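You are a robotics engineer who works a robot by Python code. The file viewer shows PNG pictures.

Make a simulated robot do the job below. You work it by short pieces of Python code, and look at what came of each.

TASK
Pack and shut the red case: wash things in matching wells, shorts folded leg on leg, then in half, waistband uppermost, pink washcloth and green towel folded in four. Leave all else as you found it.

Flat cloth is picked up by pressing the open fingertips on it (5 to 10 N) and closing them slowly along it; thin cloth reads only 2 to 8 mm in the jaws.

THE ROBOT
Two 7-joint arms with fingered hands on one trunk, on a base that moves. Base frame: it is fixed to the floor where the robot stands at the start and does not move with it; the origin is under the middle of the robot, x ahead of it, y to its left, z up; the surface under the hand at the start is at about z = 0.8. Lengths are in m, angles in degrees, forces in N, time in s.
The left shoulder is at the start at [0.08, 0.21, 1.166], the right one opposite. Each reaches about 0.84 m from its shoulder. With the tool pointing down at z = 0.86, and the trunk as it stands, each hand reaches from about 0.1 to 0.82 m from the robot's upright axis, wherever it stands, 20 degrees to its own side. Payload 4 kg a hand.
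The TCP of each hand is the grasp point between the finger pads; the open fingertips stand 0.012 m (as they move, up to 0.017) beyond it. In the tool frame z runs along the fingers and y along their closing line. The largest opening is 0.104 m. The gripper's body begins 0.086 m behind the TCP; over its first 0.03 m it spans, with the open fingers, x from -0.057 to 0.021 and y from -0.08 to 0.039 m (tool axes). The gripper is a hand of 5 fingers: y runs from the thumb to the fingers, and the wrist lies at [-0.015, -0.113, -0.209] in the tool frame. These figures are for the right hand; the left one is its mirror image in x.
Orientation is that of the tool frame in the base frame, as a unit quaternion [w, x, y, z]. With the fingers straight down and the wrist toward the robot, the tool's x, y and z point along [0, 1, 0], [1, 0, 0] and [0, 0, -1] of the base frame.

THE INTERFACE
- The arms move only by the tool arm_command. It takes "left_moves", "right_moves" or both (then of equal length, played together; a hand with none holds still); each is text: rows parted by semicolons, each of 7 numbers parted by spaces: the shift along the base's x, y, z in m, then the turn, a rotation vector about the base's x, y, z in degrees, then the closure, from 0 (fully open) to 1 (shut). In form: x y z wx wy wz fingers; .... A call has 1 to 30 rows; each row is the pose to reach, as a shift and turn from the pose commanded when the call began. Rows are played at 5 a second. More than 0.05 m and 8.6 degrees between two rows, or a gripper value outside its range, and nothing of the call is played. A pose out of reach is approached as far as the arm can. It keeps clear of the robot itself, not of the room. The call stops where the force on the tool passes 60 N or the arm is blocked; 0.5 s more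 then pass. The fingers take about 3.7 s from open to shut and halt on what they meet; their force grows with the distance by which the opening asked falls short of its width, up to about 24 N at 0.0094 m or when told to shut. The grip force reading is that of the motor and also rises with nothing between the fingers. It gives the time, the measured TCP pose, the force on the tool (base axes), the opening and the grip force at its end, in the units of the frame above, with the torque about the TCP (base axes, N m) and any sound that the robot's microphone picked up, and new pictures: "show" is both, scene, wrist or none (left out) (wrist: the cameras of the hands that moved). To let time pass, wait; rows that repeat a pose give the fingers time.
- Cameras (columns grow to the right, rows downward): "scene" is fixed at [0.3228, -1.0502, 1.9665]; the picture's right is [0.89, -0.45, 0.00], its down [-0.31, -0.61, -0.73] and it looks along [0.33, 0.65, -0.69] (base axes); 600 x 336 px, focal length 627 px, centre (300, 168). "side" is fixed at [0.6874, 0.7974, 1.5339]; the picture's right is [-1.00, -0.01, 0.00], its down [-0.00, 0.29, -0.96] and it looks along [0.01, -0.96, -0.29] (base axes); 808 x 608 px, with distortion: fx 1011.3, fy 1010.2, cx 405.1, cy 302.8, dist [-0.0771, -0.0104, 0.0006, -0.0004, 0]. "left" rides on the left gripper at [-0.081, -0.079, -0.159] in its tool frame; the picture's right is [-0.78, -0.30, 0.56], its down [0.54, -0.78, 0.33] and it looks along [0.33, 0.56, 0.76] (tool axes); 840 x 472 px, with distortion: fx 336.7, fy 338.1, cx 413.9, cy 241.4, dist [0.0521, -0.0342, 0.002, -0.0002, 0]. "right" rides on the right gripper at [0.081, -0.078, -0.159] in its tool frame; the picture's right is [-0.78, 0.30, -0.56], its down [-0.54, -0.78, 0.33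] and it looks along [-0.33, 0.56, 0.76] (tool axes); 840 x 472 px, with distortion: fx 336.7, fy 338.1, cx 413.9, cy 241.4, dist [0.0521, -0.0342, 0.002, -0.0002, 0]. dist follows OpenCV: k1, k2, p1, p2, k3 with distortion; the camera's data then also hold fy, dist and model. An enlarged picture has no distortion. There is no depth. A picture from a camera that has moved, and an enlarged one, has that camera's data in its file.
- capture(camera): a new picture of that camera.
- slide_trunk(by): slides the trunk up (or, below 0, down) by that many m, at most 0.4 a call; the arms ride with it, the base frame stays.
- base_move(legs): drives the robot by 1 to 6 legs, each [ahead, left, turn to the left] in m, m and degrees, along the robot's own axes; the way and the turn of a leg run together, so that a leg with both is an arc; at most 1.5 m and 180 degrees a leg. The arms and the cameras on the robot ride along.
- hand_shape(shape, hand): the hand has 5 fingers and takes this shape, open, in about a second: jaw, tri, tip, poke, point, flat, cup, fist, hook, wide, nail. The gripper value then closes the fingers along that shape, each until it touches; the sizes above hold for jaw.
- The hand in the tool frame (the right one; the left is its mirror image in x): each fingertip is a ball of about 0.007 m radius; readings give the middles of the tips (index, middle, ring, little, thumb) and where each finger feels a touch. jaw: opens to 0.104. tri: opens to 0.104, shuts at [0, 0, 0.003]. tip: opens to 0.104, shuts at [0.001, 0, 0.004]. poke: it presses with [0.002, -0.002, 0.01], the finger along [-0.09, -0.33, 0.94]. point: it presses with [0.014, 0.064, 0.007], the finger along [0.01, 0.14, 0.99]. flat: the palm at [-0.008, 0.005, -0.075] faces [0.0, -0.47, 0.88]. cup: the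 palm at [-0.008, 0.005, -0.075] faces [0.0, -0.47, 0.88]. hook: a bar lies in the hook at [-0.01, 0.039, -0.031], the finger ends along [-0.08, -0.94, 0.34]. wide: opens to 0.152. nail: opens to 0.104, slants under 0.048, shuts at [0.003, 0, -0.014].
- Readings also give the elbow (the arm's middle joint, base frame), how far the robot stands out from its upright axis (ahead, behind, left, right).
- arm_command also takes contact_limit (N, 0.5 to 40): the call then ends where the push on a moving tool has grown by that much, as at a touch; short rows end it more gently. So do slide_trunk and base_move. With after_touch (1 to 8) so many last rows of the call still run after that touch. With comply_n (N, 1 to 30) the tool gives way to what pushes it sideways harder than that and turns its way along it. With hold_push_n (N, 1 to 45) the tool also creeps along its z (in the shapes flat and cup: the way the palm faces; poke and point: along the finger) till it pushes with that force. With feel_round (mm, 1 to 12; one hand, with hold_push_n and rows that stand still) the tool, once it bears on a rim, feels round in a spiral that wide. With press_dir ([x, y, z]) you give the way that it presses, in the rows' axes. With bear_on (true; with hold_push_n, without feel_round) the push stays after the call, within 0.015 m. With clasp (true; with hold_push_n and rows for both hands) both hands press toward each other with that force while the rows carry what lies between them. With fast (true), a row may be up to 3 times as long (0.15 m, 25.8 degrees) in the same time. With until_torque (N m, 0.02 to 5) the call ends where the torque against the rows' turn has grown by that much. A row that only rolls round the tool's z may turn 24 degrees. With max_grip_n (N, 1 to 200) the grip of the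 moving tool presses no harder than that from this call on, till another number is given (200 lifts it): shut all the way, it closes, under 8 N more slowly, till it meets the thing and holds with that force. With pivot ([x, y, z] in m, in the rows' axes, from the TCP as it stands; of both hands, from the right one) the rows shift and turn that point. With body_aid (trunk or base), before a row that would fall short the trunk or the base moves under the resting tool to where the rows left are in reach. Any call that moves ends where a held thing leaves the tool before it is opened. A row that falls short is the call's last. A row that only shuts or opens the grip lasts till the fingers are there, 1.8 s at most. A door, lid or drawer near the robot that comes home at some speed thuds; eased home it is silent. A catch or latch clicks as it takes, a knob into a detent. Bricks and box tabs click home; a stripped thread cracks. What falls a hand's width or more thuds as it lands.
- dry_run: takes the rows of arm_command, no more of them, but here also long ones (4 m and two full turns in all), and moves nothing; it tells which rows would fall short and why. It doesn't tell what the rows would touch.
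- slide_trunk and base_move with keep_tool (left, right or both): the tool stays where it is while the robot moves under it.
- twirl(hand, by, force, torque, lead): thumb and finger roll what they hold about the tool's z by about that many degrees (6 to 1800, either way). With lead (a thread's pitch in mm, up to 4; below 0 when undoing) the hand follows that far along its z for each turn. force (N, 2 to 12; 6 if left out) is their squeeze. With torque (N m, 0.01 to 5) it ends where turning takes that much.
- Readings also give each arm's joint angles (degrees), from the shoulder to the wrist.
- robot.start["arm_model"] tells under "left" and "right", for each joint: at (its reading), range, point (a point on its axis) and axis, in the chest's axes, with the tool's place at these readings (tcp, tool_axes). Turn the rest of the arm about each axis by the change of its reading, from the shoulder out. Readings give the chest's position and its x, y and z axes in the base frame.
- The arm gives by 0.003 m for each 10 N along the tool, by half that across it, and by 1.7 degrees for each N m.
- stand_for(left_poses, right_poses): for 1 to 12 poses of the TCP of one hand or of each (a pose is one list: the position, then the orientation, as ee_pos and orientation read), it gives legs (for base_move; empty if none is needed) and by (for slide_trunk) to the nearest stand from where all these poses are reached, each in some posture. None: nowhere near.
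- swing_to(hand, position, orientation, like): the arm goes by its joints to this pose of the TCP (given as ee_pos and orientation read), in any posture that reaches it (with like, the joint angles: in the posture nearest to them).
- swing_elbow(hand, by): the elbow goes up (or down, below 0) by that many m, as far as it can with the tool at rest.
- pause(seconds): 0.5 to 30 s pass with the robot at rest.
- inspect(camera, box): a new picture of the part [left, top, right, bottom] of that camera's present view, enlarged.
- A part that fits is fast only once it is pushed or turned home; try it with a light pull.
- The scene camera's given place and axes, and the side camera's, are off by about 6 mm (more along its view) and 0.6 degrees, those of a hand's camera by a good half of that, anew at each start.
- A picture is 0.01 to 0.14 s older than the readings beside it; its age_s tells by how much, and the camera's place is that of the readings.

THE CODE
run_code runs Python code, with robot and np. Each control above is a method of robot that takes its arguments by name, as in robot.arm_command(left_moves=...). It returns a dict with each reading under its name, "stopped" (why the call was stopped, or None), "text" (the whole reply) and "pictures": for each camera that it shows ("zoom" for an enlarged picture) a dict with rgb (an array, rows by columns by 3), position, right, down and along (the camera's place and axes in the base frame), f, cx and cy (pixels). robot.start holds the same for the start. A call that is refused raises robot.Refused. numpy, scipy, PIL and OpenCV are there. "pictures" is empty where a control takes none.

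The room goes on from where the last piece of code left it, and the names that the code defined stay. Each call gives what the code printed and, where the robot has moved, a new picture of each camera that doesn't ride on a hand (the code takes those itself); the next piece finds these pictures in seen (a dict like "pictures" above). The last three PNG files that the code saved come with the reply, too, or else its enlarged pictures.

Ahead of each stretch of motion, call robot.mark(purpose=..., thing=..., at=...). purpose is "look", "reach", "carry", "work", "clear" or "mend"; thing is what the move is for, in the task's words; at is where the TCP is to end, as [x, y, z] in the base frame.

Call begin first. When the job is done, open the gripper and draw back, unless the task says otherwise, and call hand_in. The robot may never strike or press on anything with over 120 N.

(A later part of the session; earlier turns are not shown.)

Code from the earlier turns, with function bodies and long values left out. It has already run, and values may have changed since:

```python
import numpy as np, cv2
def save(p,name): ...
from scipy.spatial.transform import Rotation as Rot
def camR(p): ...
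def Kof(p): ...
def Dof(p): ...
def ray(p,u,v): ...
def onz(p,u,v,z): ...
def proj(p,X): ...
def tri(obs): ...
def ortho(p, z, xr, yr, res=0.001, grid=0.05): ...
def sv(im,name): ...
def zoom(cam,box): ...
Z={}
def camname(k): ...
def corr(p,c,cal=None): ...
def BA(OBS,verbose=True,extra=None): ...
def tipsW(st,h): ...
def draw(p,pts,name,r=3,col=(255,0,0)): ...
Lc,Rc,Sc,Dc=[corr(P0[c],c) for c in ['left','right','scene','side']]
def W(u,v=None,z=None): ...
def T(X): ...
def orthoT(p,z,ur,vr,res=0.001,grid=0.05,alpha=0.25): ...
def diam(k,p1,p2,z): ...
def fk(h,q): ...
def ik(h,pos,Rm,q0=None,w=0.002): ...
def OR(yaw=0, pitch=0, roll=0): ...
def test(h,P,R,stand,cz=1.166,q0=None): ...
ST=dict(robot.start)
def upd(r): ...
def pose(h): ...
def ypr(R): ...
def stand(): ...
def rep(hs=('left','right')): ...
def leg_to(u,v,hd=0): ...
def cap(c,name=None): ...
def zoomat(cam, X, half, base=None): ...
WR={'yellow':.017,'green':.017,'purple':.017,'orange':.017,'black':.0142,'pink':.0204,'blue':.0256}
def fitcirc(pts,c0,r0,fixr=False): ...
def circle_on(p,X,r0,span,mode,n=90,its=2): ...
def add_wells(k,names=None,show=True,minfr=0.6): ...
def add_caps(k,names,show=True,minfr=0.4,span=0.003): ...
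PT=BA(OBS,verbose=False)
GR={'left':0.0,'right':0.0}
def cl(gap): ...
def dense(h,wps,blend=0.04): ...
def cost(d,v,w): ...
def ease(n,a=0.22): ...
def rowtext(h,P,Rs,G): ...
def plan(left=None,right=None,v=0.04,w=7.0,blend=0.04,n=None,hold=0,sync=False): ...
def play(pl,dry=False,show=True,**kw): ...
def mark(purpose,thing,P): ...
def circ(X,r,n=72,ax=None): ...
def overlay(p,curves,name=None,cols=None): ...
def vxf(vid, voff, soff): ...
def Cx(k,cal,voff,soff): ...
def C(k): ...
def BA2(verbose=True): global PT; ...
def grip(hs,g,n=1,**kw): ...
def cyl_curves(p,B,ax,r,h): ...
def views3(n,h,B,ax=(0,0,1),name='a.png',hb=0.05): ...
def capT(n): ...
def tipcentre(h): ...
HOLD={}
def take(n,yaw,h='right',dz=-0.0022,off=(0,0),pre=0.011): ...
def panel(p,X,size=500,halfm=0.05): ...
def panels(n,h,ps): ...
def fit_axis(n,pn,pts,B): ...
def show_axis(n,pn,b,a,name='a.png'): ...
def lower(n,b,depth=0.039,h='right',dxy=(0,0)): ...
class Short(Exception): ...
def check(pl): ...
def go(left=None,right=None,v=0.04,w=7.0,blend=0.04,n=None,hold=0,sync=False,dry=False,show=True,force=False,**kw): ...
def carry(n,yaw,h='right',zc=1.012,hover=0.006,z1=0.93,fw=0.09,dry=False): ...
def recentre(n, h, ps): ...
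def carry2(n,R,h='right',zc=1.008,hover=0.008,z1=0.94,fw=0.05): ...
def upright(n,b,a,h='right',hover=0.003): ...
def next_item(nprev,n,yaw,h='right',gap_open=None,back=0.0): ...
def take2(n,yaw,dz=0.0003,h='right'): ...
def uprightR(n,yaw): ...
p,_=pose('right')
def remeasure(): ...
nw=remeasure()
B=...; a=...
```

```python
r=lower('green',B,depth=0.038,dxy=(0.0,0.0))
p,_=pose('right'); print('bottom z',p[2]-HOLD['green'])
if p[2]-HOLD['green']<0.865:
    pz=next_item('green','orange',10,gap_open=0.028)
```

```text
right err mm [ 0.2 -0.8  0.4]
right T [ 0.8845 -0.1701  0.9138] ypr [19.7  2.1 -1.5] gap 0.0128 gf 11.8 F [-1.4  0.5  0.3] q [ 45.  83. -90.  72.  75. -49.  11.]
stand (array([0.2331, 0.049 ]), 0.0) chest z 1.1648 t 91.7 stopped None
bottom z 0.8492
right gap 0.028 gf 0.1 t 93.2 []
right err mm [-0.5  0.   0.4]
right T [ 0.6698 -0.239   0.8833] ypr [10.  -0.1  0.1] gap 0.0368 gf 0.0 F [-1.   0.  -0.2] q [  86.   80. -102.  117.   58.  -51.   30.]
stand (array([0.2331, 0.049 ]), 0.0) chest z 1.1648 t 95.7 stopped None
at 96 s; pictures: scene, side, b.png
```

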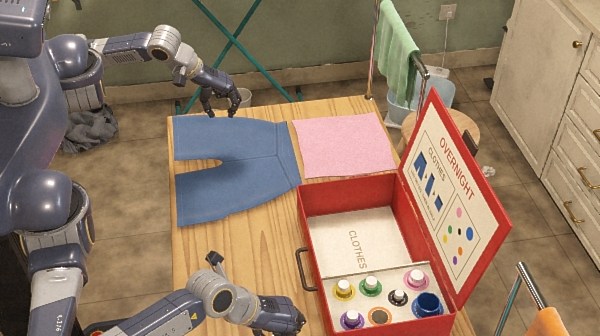

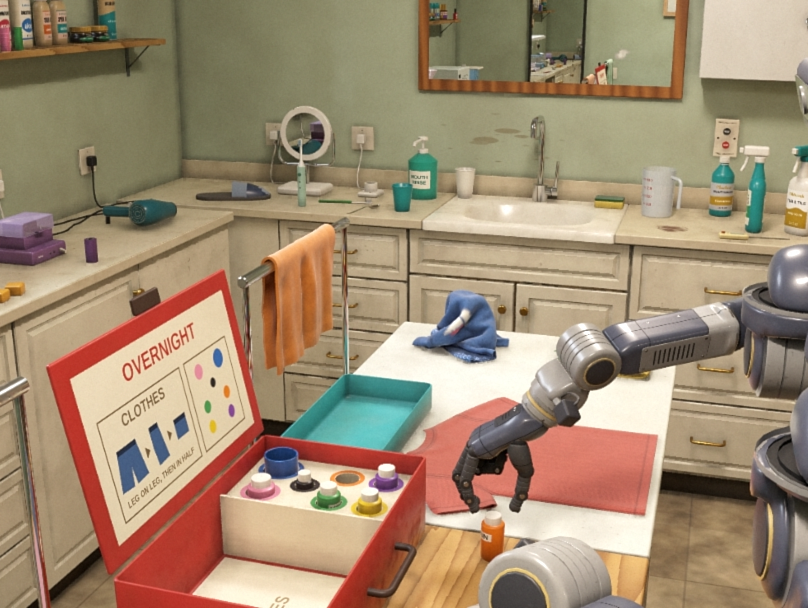

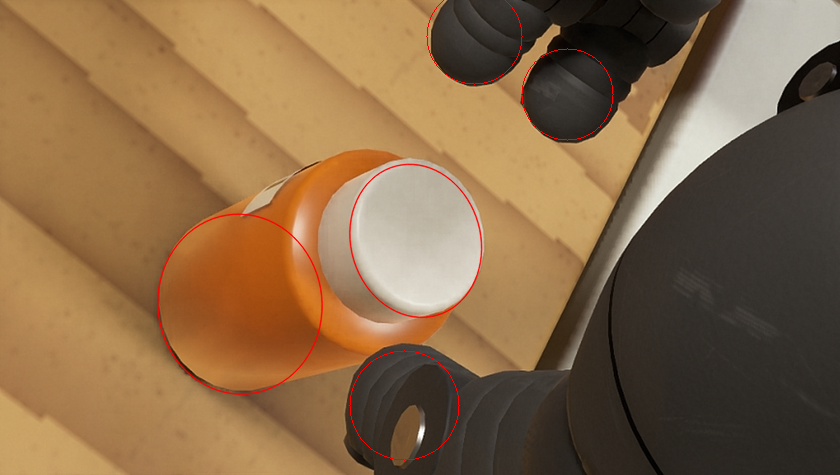

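```python
take2('orange',10)
if ST['right_finger_force']>3:
    B,a=carry2('orange',uprightR('orange',15),hover=0.005,z1=0.95,fw=0.04); ps=views3('orange','right',B,a)
```

```text
at [-0.3  0.4  0.2]
right gap 0.0124 gf 8.9 t 98.0 ['right_touch: [[0.005, 0.008, 0.0045], [-0.0073, 0.0103, 0.0045], -, -, [-0.0023, -0.0108, 0.003]]']
tips (array([-0.0019, -0.0008]), np.float64(0.016152120161178857))
right err mm [ 0.7 -0.2 -0.6]
right T [ 0.8816 -0.2392  0.955 ] ypr [15.1  2.3 -1.4] gap 0.012 gf 11.7 F [-1.1  0.3 -0.4] q [ 52.  88. -88.  72.  82. -52.   6.]
stand (array([0.2331, 0.049 ]), 0.0) chest z 1.1644 t 100.8 stopped None
pred base - well mm [ 0.9 -0.3  4.4]
at 101 s; pictures: scene, side, a.png
```

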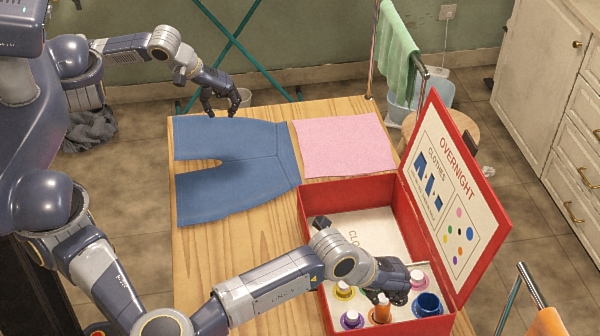

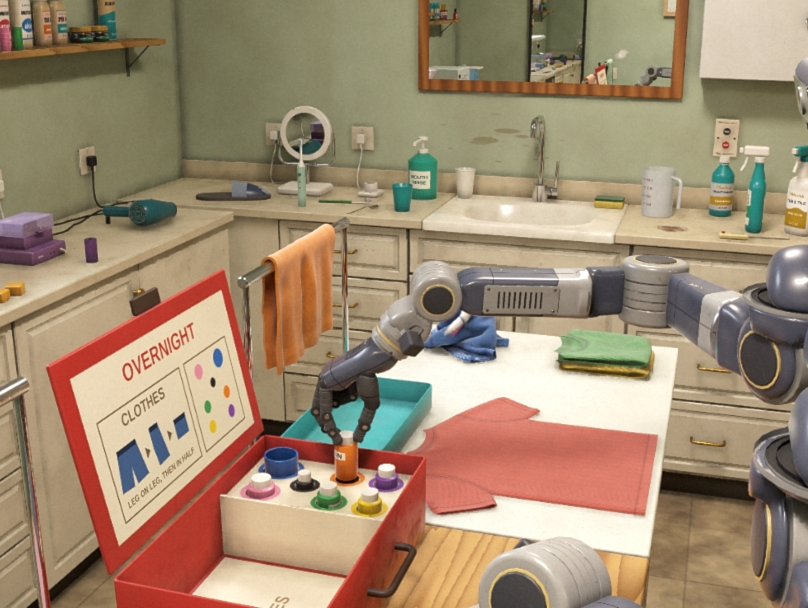

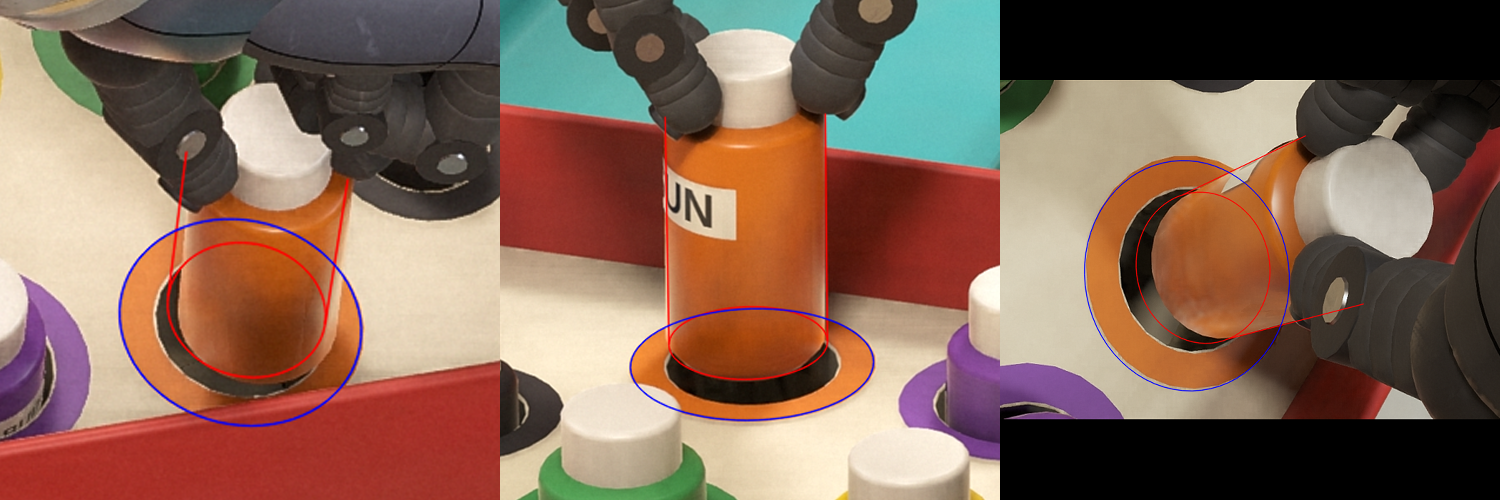

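```python
pn=panels('orange','right',ps); d=recentre('orange','right',ps); pn[2]['position']=pn[2]['position']-d
b,a=fit_axis('orange',pn,[(179,295),(186,222),(336,325),(350,200),(664,160),(668,335),(824,140),(826,335),(1195,196),(1290,142),(1230,336),(1285,323)],B)
b2,a2=upright('orange',b,a,hover=0.003)
ps=views3('orange','right',b2,a2)
```

```text
hand cam shift [0.9 0.1 0. ] 5
base-well mm [ 2.2 -2.9  4.4] tilt deg [-0.8  2.2] r 0.0158 res [-0.  -0.2  0.2  0.2 -0.1 -0.2  0.4  0.4 -0.2  0.2 -1.  -0.2]
right err mm [ 0.1 -0.1  0.5]
right T [ 0.8804 -0.2389  0.9543] ypr [15.   2.1  1.2] gap 0.012 gf 11.8 F [-0.2  0.4 -0.1] q [ 52.  87. -86.  70.  84. -53.   4.]
stand (array([0.2331, 0.049 ]), 0.0) chest z 1.1644 t 101.6 stopped None
now [0.  0.1 3.5] [ 0.0284 -0.2356]
at 102 s; pictures: scene, side, a.png
```

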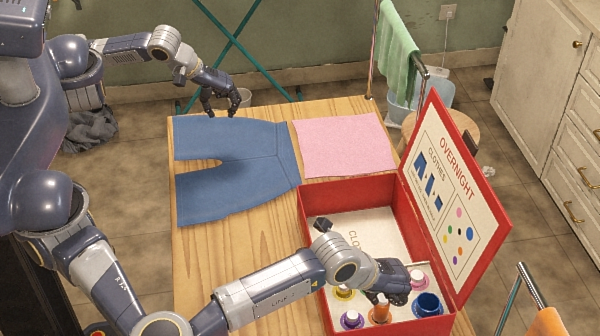

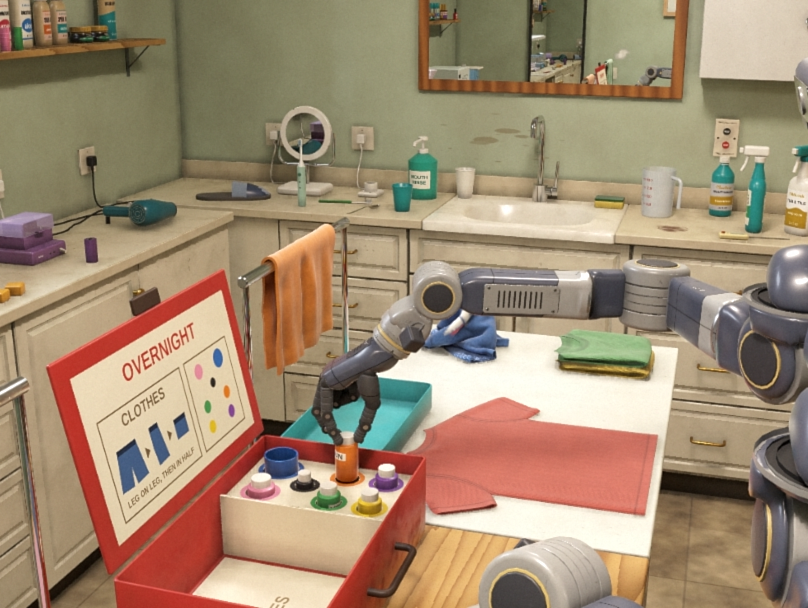

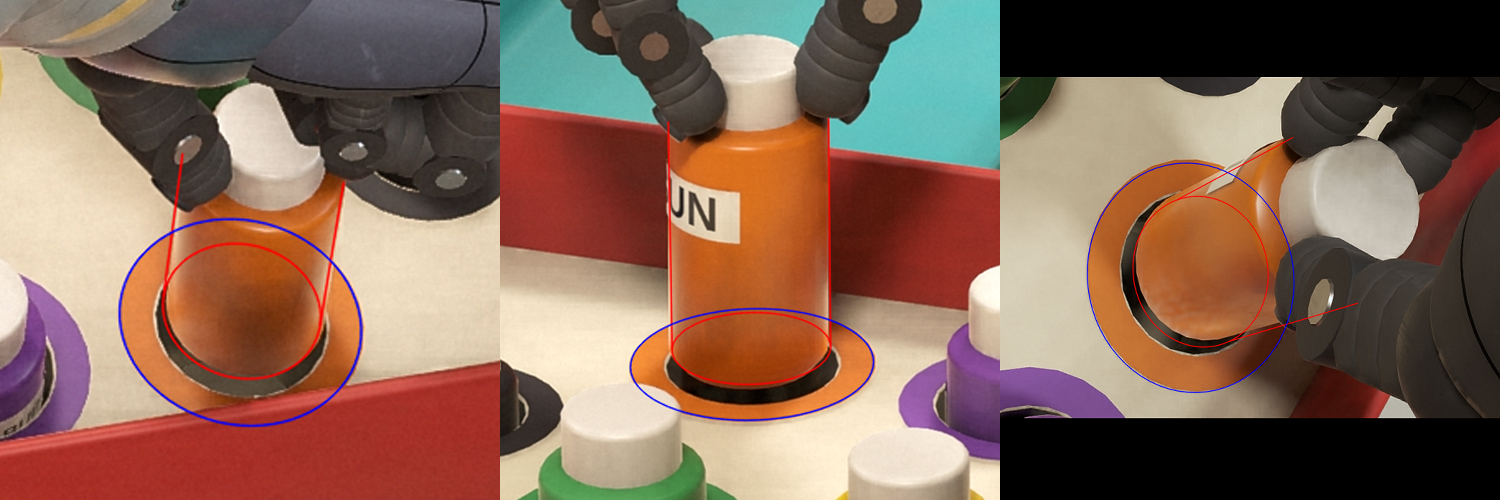

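```python
r=lower('orange',b2,depth=0.038,dxy=(0.0,0.0002))
p,R=pose('right'); print('bottom z',p[2]-HOLD['orange'])
if p[2]-HOLD['orange']<0.865:
    mark('clear','orange bottle',[0.80,-0.2,0.98])
    grip('right',cl(0.027))
    p,R=pose('right')
    go(right=[(p+[0,0,0.06],R),([0.78,-0.15,0.98],OR(25))],blend=0.03)
    zoom('scene',[310,255,470,336]); l=cap('left','a.png'); Z['S11']=zoom('scene',[160,100,320,235])
```

```text
right err mm [-0.2 -0.1  0. ]
right T [ 0.8801 -0.239   0.9128] ypr [15.   2.1  1. ] gap 0.0116 gf 11.6 F [-0.7  2.2  2.2] q [ 52.  82. -89.  70.  81. -49.   4.]
stand (array([0.2331, 0.049 ]), 0.0) chest z 1.1665 t 103.8 stopped None
bottom z 0.8486999999999999
right gap 0.0256 gf 0.0 t 105.3 []
right err mm [0.  0.1 0.3]
right T [ 0.78   -0.1499  0.9803] ypr [24.9  0.1 -0.2] gap 0.0256 gf 0.0 F [-1.  -0.6 -0.6] q [ 57.  91. -86.  97.  81. -58.  18.]
stand (array([0.2331, 0.049 ]), 0.0) chest z 1.1663 t 107.0 stopped None
at 107 s; pictures: scene, side, a.png
```

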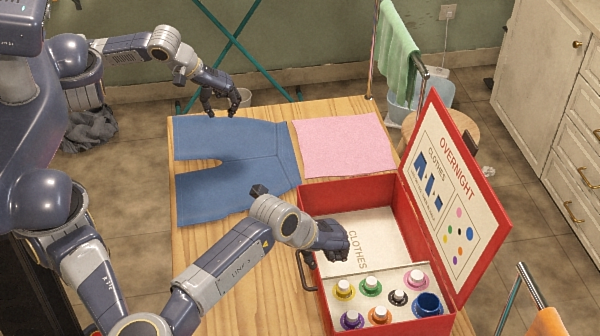

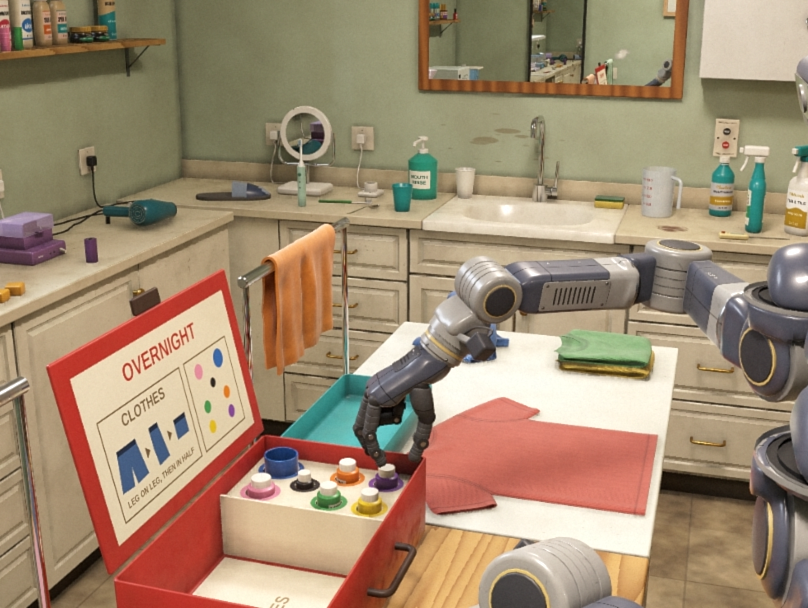

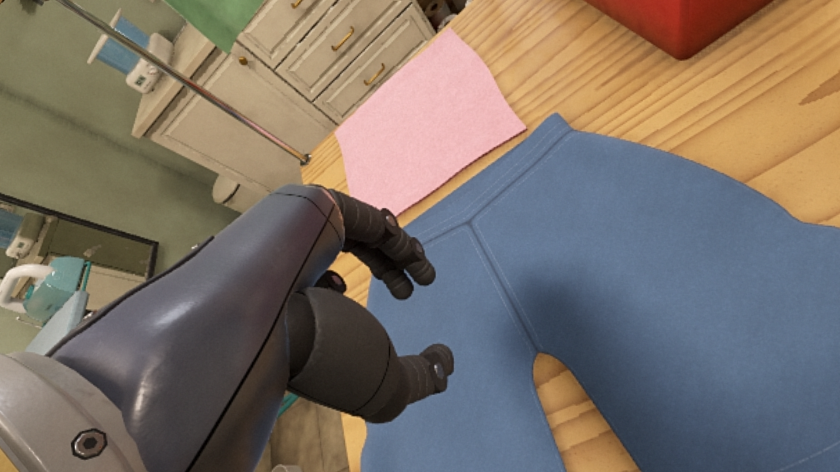

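```python
sv(orthoT(C('S11'),0.807,(0.43,0.85),(0.08,0.63),res=0.0006),'a.png')
z=zoom('left',[440,70,700,216]); save(z,'b.png')
Z['S12']=zoom('scene',[165,180,255,232]); save(Z['S12'],'c.png')
```

```text
at 107 s; pictures: a.png, b.png, c.png
```

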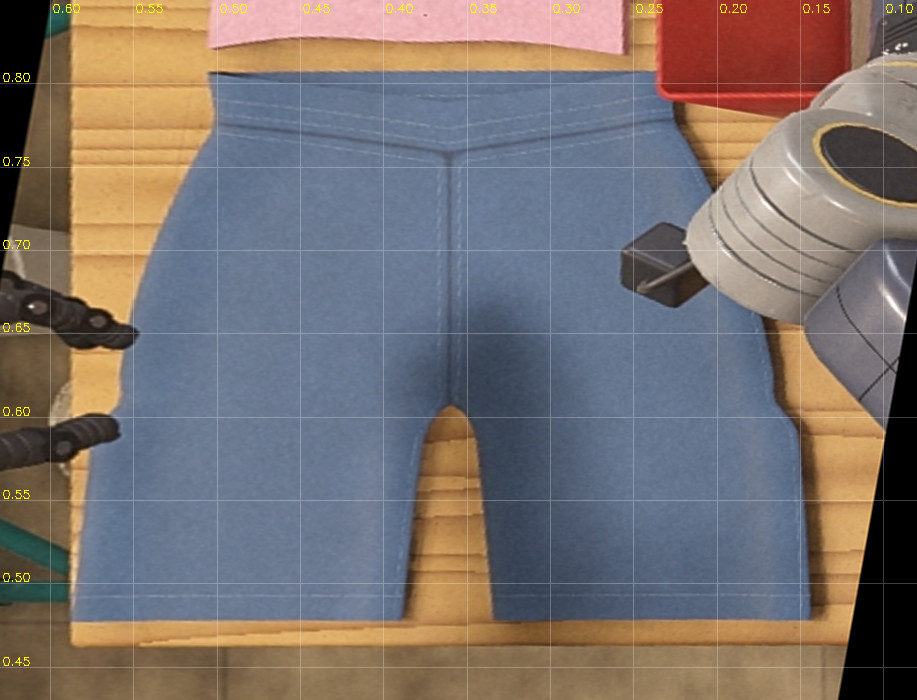

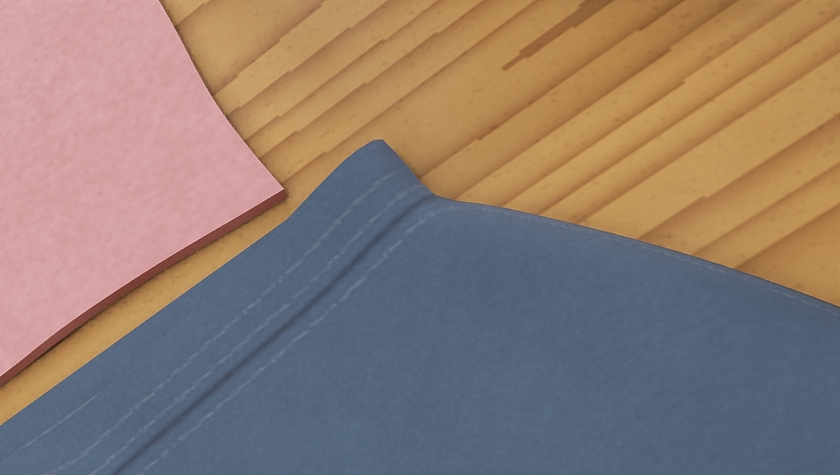

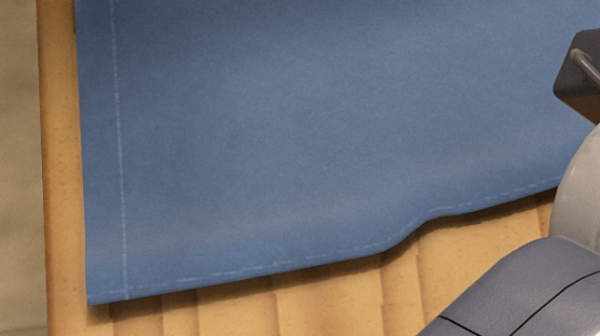

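```python
def ORv(yaw,lean):  # hand at yaw, then leaned about the table's u axis (lean>0: wrist toward the right)
    return Rot.from_euler('x',lean,degrees=True).as_matrix()@OR(yaw)
for st,cz in [((0.16,0.33),1.166),((0.13,0.36),1.12)]:
    print(st,cz); q=None
    for P,R in [((0.785,0.48,0.81),ORv(-75,0)),((0.785,0.36,0.92),ORv(-75,10)),((0.785,0.25,0.825),ORv(-75,25))]: q=test('left',P,R,st,cz,q if q is not None else [20,70,-80,60,60,-60,0])
    q=None
    for P,R in [((0.505,0.56,0.81),ORv(85,0)),((0.505,0.36,0.98),ORv(85,15)),((0.505,0.175,0.825),ORv(85,30))]: q=test('right',P,R,st,cz,q if q is not None else [20,70,-80,90,60,-60,0])
    q=None
    for P,R in [((0.785,0.29,0.81),OR(0)),((0.64,0.28,0.94),OR(0,15)),((0.51,0.275,0.835),OR(0,25)),((0.51,0.26,0.82),OR(0,0)),((0.51,0.26,0.97),OR(0,0))]: q=test('right',P,R,st,cz,q if q is not None else [20,70,-80,90,60,-60,0])
    q=None
    for P,R in [((0.785,0.29,0.81),OR(0)),((0.64,0.28,0.94),OR(0,15)),((0.51,0.275,0.835),OR(0,25)),((0.51,0.26,0.82),OR(0,0)),((0.51,0.26,0.97),OR(0,0))]: q=test('left',P,R,st,cz,q if q is not None else [20,70,-80,90,60,-60,0])
```

```text
(0.16, 0.33) 1.166
left [0.785 0.48  0.81 ] q [ 22.  64. -59.  38.  86. -73. -72.] err 0.000 0.0 elbow [0.48 0.66 1.03] wrist [0.77 0.59 1.02]
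left [0.785 0.36  0.92 ] q [  8.  78. -64.  43.  81. -77. -46.] err 0.000 0.0 elbow [0.52 0.6  1.1 ] wrist [0.77 0.44 1.15]
left [0.785 0.25  0.825] q [-26.  79. -57.   4.  62. -66. -49.] err 0.005 1.6 elbow [0.51 0.43 1.1 ] wrist [0.76 0.27 1.06]
right [0.505 0.56  0.81 ] q [-10.  56. -78.  76.  57. -55.  -4.] err 0.000 0.0 elbow [0.48 0.15 1.  ] wrist [0.51 0.45 1.02]
right [0.505 0.36  0.98 ] q [ 39.  60. -73. 116.  84. -67. -17.] err 0.000 0.0 elbow [ 0.42 -0.06  1.01] wrist [0.51 0.2  1.15]
right [0.505 0.175 0.825] q [  90.   45. -100.   94.  111.  -77.  -86.] err 0.000 0.0 elbow [ 0.22 -0.09  0.96] wrist [ 0.51 -0.03  0.95]
right [0.785 0.29  0.81 ] q [ 13.  58. -73.  65.  26. -66.  53.] err 0.000 0.0 elbow [0.48 0.04 1.01] wrist [0.67 0.27 1.02]
right [0.64 0.28 0.94] q [ 29.  68. -90. 116.  19. -92.  80.] err 0.000 0.0 elbow [ 0.47 -0.03  1.06] wrist [0.48 0.26 1.11]
right [0.51  0.275 0.835] q [  47.   39. -135.  123.  -35.  -98.   91.] err 0.000 0.0 elbow [ 0.37 -0.04  0.94] wrist [0.32 0.26 0.98]
right [0.51 0.26 0.82] q [  50.   38. -111.  125.    1.  -95.   71.] err 0.000 0.0 elbow [ 0.35 -0.04  0.94] wrist [0.4  0.24 1.03]
right [0.51 0.26 0.97] q [ 29.  95. -88. 133.  59. -97. 103.] err 0.000 0.0 elbow [ 0.49 -0.04  1.19] wrist [0.4  0.24 1.18]
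left [0.785 0.29  0.81 ] q [ -2.  63. -73.  54.  27. -66.  60.] err 0.000 0.0 elbow [0.5  0.55 1.02] wrist [0.67 0.3  1.02]
left [0.64 0.28 0.94] q [  6.  76. -90. 102.  24. -96.  91.] err 0.000 0.0 elbow [0.53 0.59 1.09] wrist [0.48 0.29 1.11]
left [0.51  0.275 0.835] q [ -1.   3. -74. 107. -56. -86.  67.] err 0.000 0.0 elbow [0.25 0.56 0.87] wrist [0.32 0.29 0.98]
left [0.51 0.26 0.82] q [ -28.   17.  -36.  104.  -23. -100.   57.] err 0.000 0.0 elbow [0.31 0.52 0.87] wrist [0.4  0.27 1.03]
left [0.51 0.26 0.97] q [ -81.   41.   27.  110.  -52. -111.   21.] err 0.000 0.0 elbow [0.26 0.36 0.93] wrist [0.4  0.27 1.18]
(0.13, 0.36) 1.12
left [0.785 0.48  0.81 ] q [ 14.  71. -55.  28.  86. -75. -71.] err 0.000 0.0 elbow [0.48 0.65 1.01] wrist [0.77 0.59 1.02]
left [0.785 0.36  0.92 ] q [ -4.  86. -57.  23.  78. -80. -53.] err 0.000 0.0 elbow [0.51 0.57 1.09] wrist [0.77 0.44 1.15]
left [0.785 0.25  0.825] q [-28.  82. -31.   4.  37. -66. -49.] err 0.020 6.4 elbow [0.47 0.44 1.06] wrist [0.73 0.29 1.06]
right [0.505 0.56  0.81 ] q [ -4.  62. -77.  80.  64. -60.  -7.] err 0.000 0.0 elbow [0.47 0.15 0.98] wrist [0.51 0.45 1.02]
right [0.505 0.36  0.98 ] q [ 40.  67. -65. 111.  96. -72. -21.] err 0.000 0.0 elbow [ 0.4  -0.04  1.  ] wrist [0.51 0.2  1.15]
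right [0.505 0.175 0.825] q [ 83.  44. -82.  91. 110. -87. -79.] err 0.000 0.0 elbow [ 0.21 -0.06  0.9 ] wrist [ 0.51 -0.03  0.95]
right [0.785 0.29  0.81 ] q [ 16.  66. -73.  63.  34. -67.  47.] err 0.000 0.0 elbow [0.46 0.06 0.99] wrist [0.67 0.27 1.02]
right [0.64 0.28 0.94] q [ 34.  79. -85. 114.  31. -87.  76.] err 0.000 0.0 elbow [ 0.44 -0.03  1.06] wrist [0.48 0.26 1.11]
right [0.51  0.275 0.835] q [  54.   44. -127.  131.  -28.  -93.   82.] err 0.000 0.0 elbow [ 0.32 -0.03  0.92] wrist [0.32 0.26 0.98]
right [0.51 0.26 0.82] q [  45.   64. -105.  127.   24.  -91.   83.] err 0.000 0.0 elbow [ 0.39 -0.05  1.  ] wrist [0.4  0.24 1.03]
right [0.51 0.26 0.97] q [ 40.  99. -77. 130.  68. -94.  89.] err 0.000 0.0 elbow [ 0.42 -0.05  1.16] wrist [0.4  0.24 1.18]
left [0.785 0.29  0.81 ] q [ -9.  71. -72.  42.  34. -65.  56.] err 0.000 0.0 elbow [0.49 0.54 1.02] wrist [0.67 0.3  1.02]
left [0.64 0.28 0.94] q [  0.  84. -86.  93.  32. -94.  88.] err 0.000 0.0 elbow [0.51 0.59 1.09] wrist [0.48 0.29 1.11]
left [0.51  0.275 0.835] q [-23.  19. -54. 105. -45. -96.  65.] err 0.000 0.0 elbow [0.29 0.55 0.83] wrist [0.32 0.29 0.98]
left [0.51 0.26 0.82] q [ -50.   27.  -10.   98.  -27. -102.   48.] err 0.000 0.0 elbow [0.29 0.48 0.84] wrist [0.4  0.27 1.03]
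left [0.51 0.26 0.97] q [ -85.   57.   37.  100.  -63. -104.   14.] err 0.000 0.0 elbow [0.22 0.33 0.94] wrist [0.4  0.27 1.18]
at 107 s; pictures: none, as the robot has not moved
```

```python
print(T(onz(Sc,85,140,0)),T(onz(Sc,238,106,0)),T(onz(Sc,180,112,0)))
mark('reach','shorts',[0.785,0.48,0.83])
r=upd(robot.base_move(legs=[leg_to(0.175,0.28)])); rep()
GW=0.036
AL=np.array([0.783,0.505-0.004-(GW/2+0.0077),0.812]); AR=np.array([0.503,0.584-0.004-(GW/2+0.0077),0.812]); print(AL,AR)
go(left=[(AL+[-0.02,0.02,0.09],OR(-78),cl(GW)),(AL+[0,0,0.02],None)],right=[([0.56,0.40,0.95],OR(70),cl(GW)),(AR+[0,0,0.07],OR(85)),(AR+[0,0,0.02],None)],dry=True)
```

```text
[-0.0335  1.5229  0.    ] [0.719  1.6557 0.    ] [0.425  1.6596 0.    ]
left T [0.5621 0.6099 0.9606] ypr [-0.5  0.  -0.3] gap 0.032 gf 0.0 F [ 0.3 -0.   0.8] q [ 96.  72. -80. 127.  65. -75.  26.]
right T [0.72   0.0796 0.9805] ypr [24.8  0.1 -0.2] gap 0.0256 gf 0.0 F [-1.3  1.  -1.3] q [ 57.  91. -86.  97.  81. -58.  18.]
stand (array([0.1784, 0.2849]), 0.3999999999999986) chest z 1.1663 t 109.2 stopped None
[0.783  0.4753 0.812 ] [0.503  0.5543 0.812 ]
18 rows every row is in reach
at 109 s; pictures: scene, side
```

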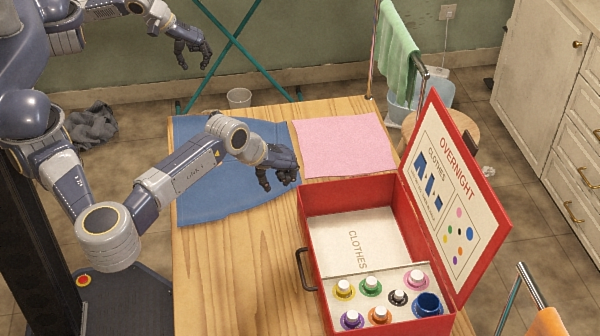

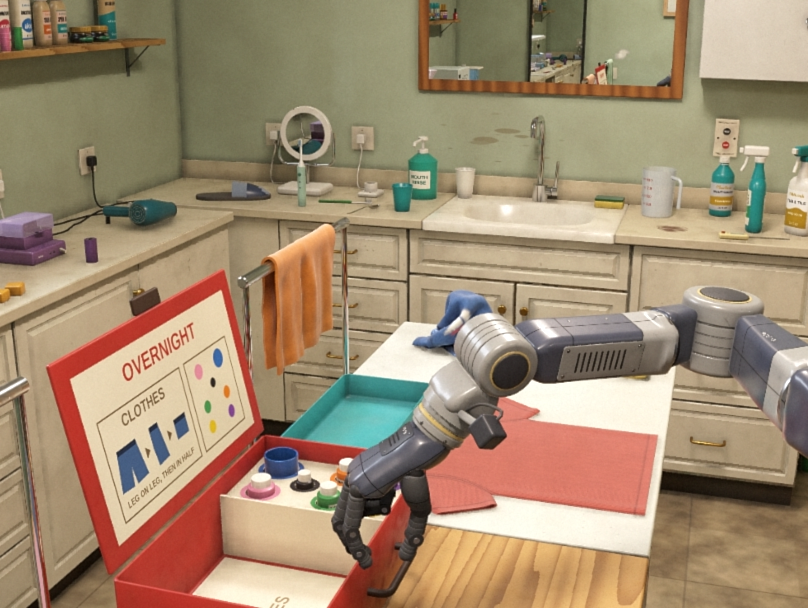

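```python
mark('reach','shorts',AL)
go(left=[(AL+[-0.02,0.02,0.09],OR(-78),cl(GW)),(AL+[0,0,0.018],None)],right=[([0.56,0.40,0.95],OR(70),cl(GW)),(AR+[0,0,0.07],OR(85)),(AR+[0,0,0.018],None)])
def handview(h,zs,half=150,name='a.png',extra=()):
    p,R=pose(h); z=zoomat(h,W([p[0],p[1],zs]),half); pz=corr(z,h); t=tipsW(ST,h)[[0,1,4]]
    overlay(pz,[circ([x[0],x[1],zs],0.007) for x in t]+list(extra),name); return pz
pl_=handview('left',0.807,name='a.png'); pr_=handview('right',0.807,name='b.png')
```

```text
left err mm [ 0.3 -0.4  0.1]
right err mm [ 0.1 -0.1 -0.5]
left T [0.7833 0.4749 0.8301] ypr [-78.    0.1   0.1] gap 0.0344 gf 0.1 F [0.3 0.4 1.4] q [ 33.  69. -74.  46.  99. -73. -74.]
right T [0.5031 0.5542 0.8295] ypr [84.8  0.1  0. ] gap 0.0328 gf 0.0 F [ 0.3 -0.9  1.8] q [-18.  75. -97.  73.  70. -43.  12.]
stand (array([0.1784, 0.2849]), 0.3999999999999986) chest z 1.1655 t 113.3 stopped None
at 113 s; pictures: scene, side, a.png, b.png
```

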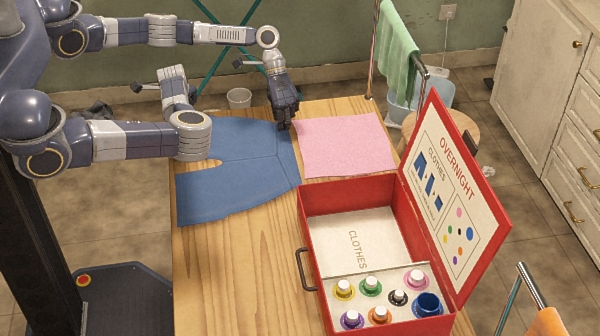

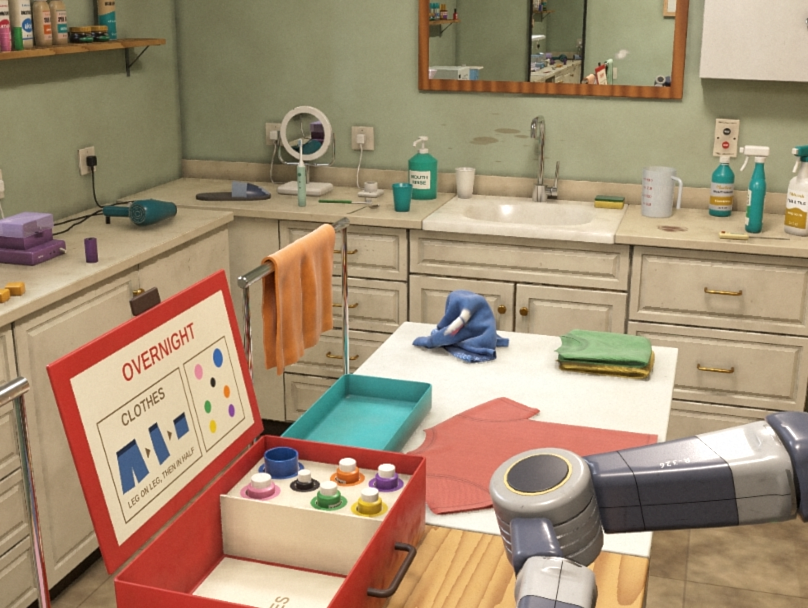

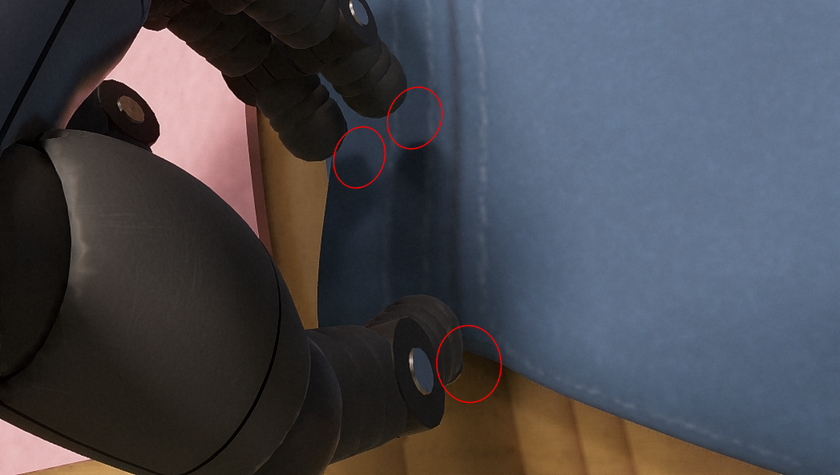

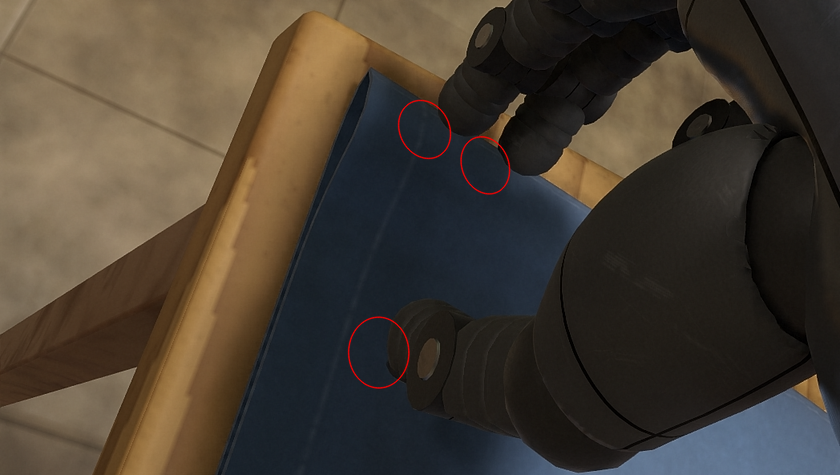

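```python
def pinch(shifts,push=7,nclose=9,npress=4,grip_n=200):
    # shifts: {hand: total shift in table axes while closing}
    args={}
    for h,s in shifts.items():
        g0=GR[h]; rows=['0 0 0 0 0 0 %.3f'%g0]*npress
        for i in range(1,nclose+1):
            f=i/nclose; d=W(np.array(s,float)*f); rows.append('%.4f %.4f %.4f 0 0 0 %.3f'%(*d,g0+(1-g0)*f))
        rows+=[rows[-1]]*2
        args[h+'_moves']='; '.join(rows); GR[h]=1.0
    r=upd(robot.arm_command(**args,hold_push_n=push,max_grip_n=grip_n)); rep(list(shifts))
    print([l for l in r['text'].split('\n') if any(w in l for w in('touch','sound','push','mean'))]); return r
mark('reach','shorts',AL)
AL2=AL+[0.001,-0.004,0.006]; AR2=AR+[0,0.001,0.006]
go(left=[(AL2,OR(-78))],right=[(AR2,OR(85))],v=0.008)
mark('work','shorts',AL+[0,-0.019,0])
r=pinch({'left':OR(-78)@[0,0.015,0],'right':OR(85)@[0,-0.015,0]})
def hv(h,half=130,name='a.png'):
    p,R=pose(h); z=zoomat(h,W(p),half); save(z,name); return corr(z,h)
hv('left',name='a.png'); hv('right',name='b.png');
```

```text
left err mm [-0.4 -0.  -0.6]
right err mm [-0.1  0.2  0.6]
left T [0.7836 0.4713 0.8174] ypr [-78.    0.1   0.1] gap 0.0344 gf 0.1 F [-0.7  0.5  1.4] q [ 32.  68. -74.  45.  99. -72. -75.]
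right T [0.5029 0.5555 0.8186] ypr [85.3  0.1  0.1] gap 0.0328 gf 0.0 F [-2.1  0.1  1.4] q [-18.  74. -97.  72.  70. -42.  11.]
stand (array([0.1784, 0.2849]), 0.3999999999999986) chest z 1.1655 t 114.2 stopped None
left T [0.7872 0.4574 0.8136] ypr [-78.    0.2   0.2] gap 0.0092 gf 23.3 F [-1.9  3.5  7.7] q [ 30.  67. -73.  43.  98. -71. -75.]
right T [0.5015 0.5418 0.8118] ypr [85.2  0.3  0.1] gap 0.0072 gf 24.3 F [-1.   1.6  8.2] q [-16.  73. -98.  74.  68. -41.  11.]
stand (array([0.1784, 0.2849]), 0.3999999999999986) chest z 1.1655 t 117.5 stopped None
['left_mean force: [-1.01, 3.88, 7.49]', 'right_mean force: [0.56, 2.29, 8.17]']
at 118 s; pictures: scene, side, a.png, b.png
```

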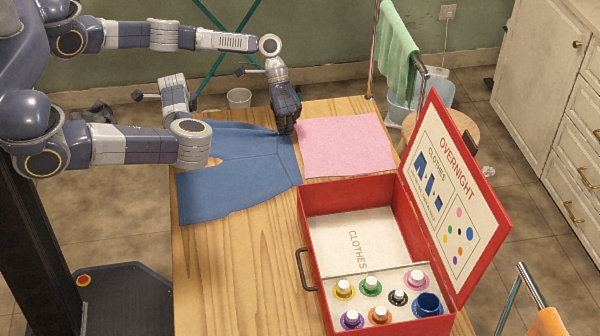

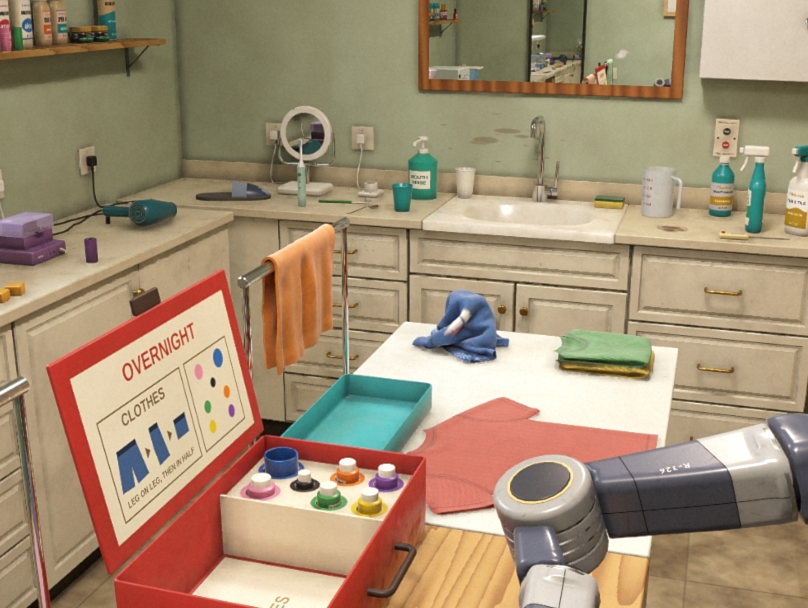

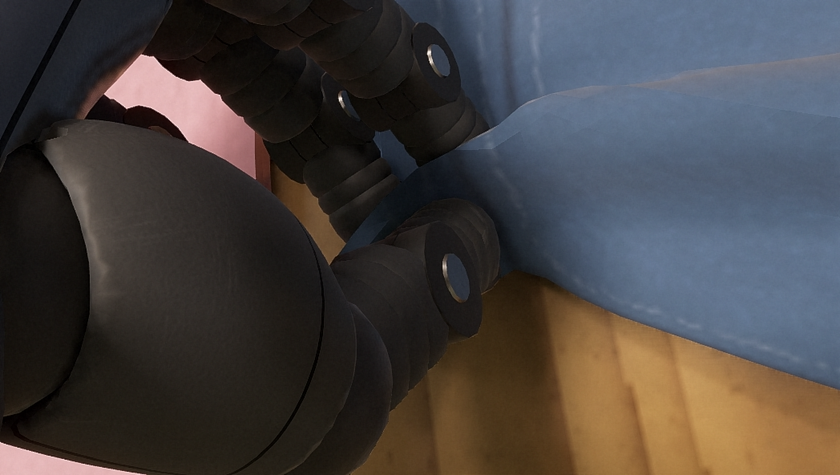

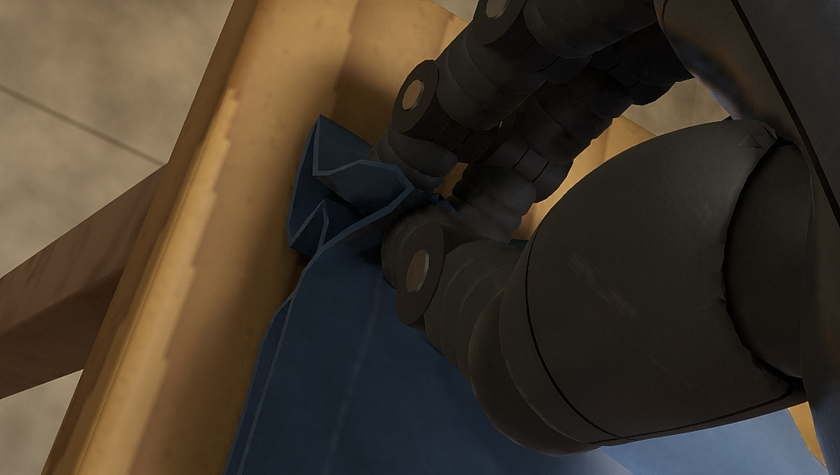

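```python
def arc(p0,p1,hgt,R0,axis,lean,ths,pw=1.25):
    out=[]
    for th in ths:
        t=np.radians(th); f=(1-np.cos(t))/2; f=0.6*f+0.4*th/180
        P=p0+(p1-p0)*f+[0,0,hgt*np.sin(t)**pw if 0<th<180 else 0]
        out.append((P,Rot.from_rotvec(np.array(axis,float)*np.radians(lean*th/180)).as_matrix()@R0))
    return out
pL,RL=pose('left'); pR,RR_=pose('right')
EL=np.array([0.785,0.270,0.828]); ER=np.array([0.502,0.185,0.830])
ths=list(range(12,157,12))
wl=arc(pL,EL,0.082,RL,[1,0,0],22,ths); wr=arc(pR,ER,0.158,RR_,[1,0,0],35,ths)
for a_,b_ in zip(wl,wr): print(a_[0],b_[0])
go(left=arc(pL,EL,0.082,RL,[1,0,0],22,ths+[168,180]),right=arc(pR,ER,0.158,RR_,[1,0,0],35,ths+[168,180]),v=0.024,sync=True,dry=True)
mark('work','shorts',ER)
go(left=wl,right=wr,v=0.024,sync=True)
cap('left','a.png'); cap('right','b.png'); Z['S13']=zoom('scene',[160,100,320,235]); save(Z['S13'],'c.png')
```

```text
[0.7871 0.4512 0.8256] [0.5015 0.53   0.8346]
[0.787  0.4426 0.8414] [0.5015 0.5135 0.8646]
[0.7869 0.4317 0.8578] [0.5015 0.4928 0.8956]
[0.7868 0.4188 0.8731] [0.5016 0.4684 0.9246]
[0.7866 0.4043 0.8862] [0.5016 0.4407 0.949 ]
[0.7864 0.3886 0.8959] [0.5017 0.4108 0.9669]
[0.7862 0.3721 0.9016] [0.5017 0.3794 0.977 ]
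[0.786  0.3553 0.9029] [0.5018 0.3475 0.9786]
[0.7858 0.3388 0.8997] [0.5018 0.3161 0.9717]
[0.7856 0.3231 0.8924] [0.5018 0.2861 0.9568]
[0.7855 0.3086 0.8816] [0.5019 0.2585 0.9353]
[0.7853 0.2957 0.8682] [0.5019 0.234  0.9088]
[0.7852 0.2849 0.8535] [0.502  0.2133 0.8799]
26 rows every row is in reach
left err mm [ 0.3 -1.1 -3.1]
right err mm [ 0.2 -2.6 -4.3]
left T [0.7855 0.2838 0.8504] ypr [-77.5 -18.3   4. ] gap 0.0 gf 23.8 F [-0.3  0.4  0.7] q [  2.  78. -81.  40.  85. -70. -44.]
right T [0.5021 0.2107 0.8756] ypr [84.1 29.7  3.1] gap 0.006 gf 24.1 F [-0.7  1.3  1.1] q [  84.   54. -108.  112.  112.  -55.  -72.]
stand (array([0.1784, 0.2849]), 0.3999999999999986) chest z 1.1662 t 123.3 stopped None
at 123 s; pictures: scene, side, a.png, b.png, c.png
```

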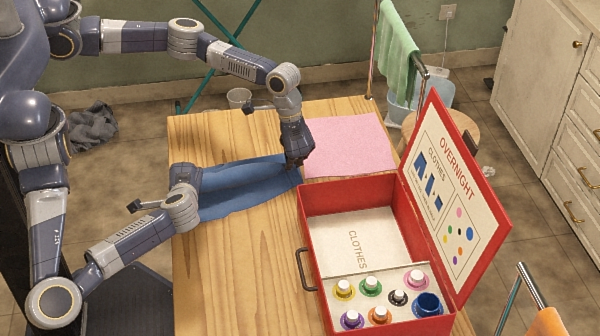

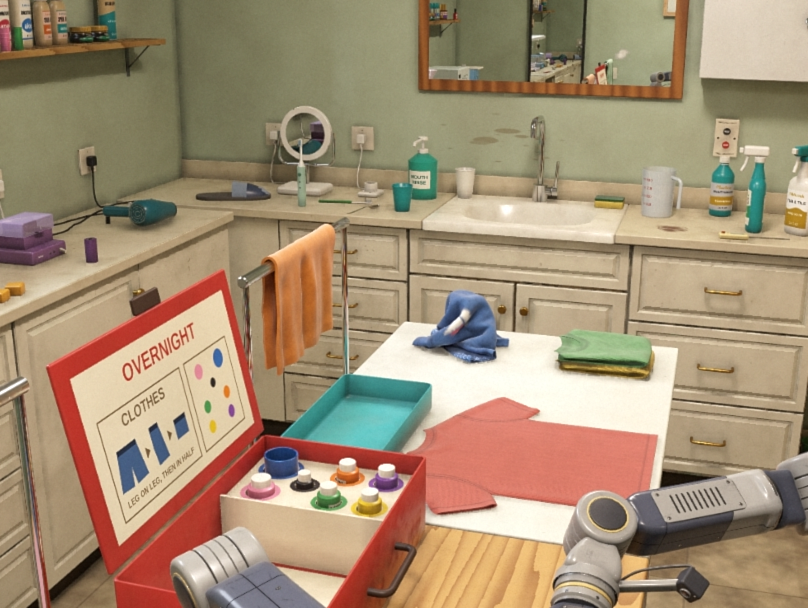

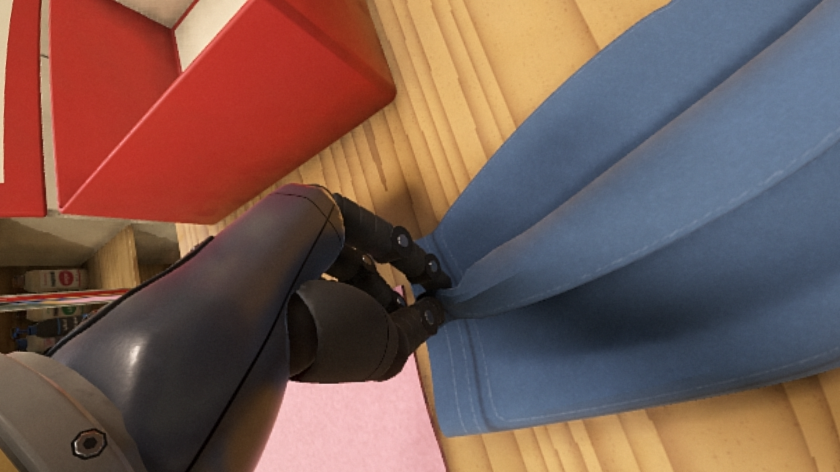

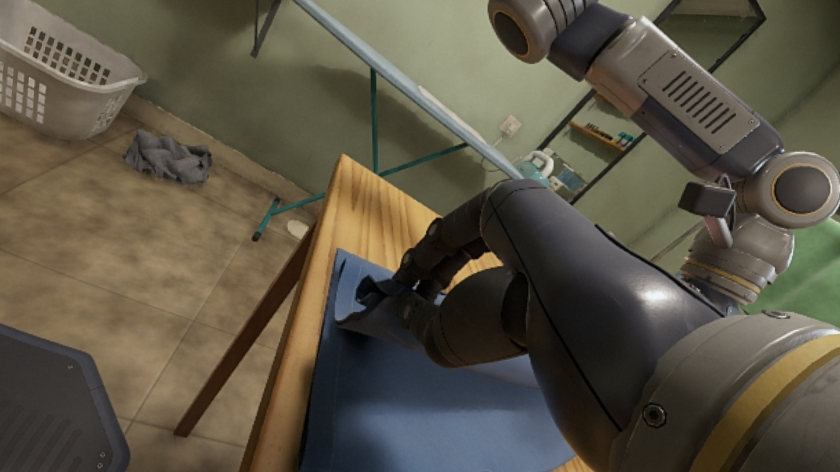

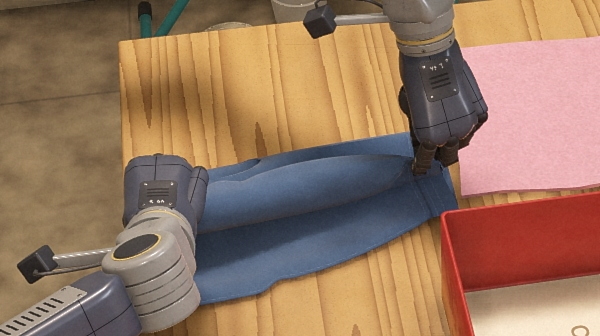

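```python
save(zoom('left',[380,180,680,450]),'a.png'); save(zoom('right',[290,230,490,380]),'b.png'); save(zoom('scene',[190,145,310,225]),'c.png')
```

```text
at 123 s; pictures: a.png, b.png, c.png
```

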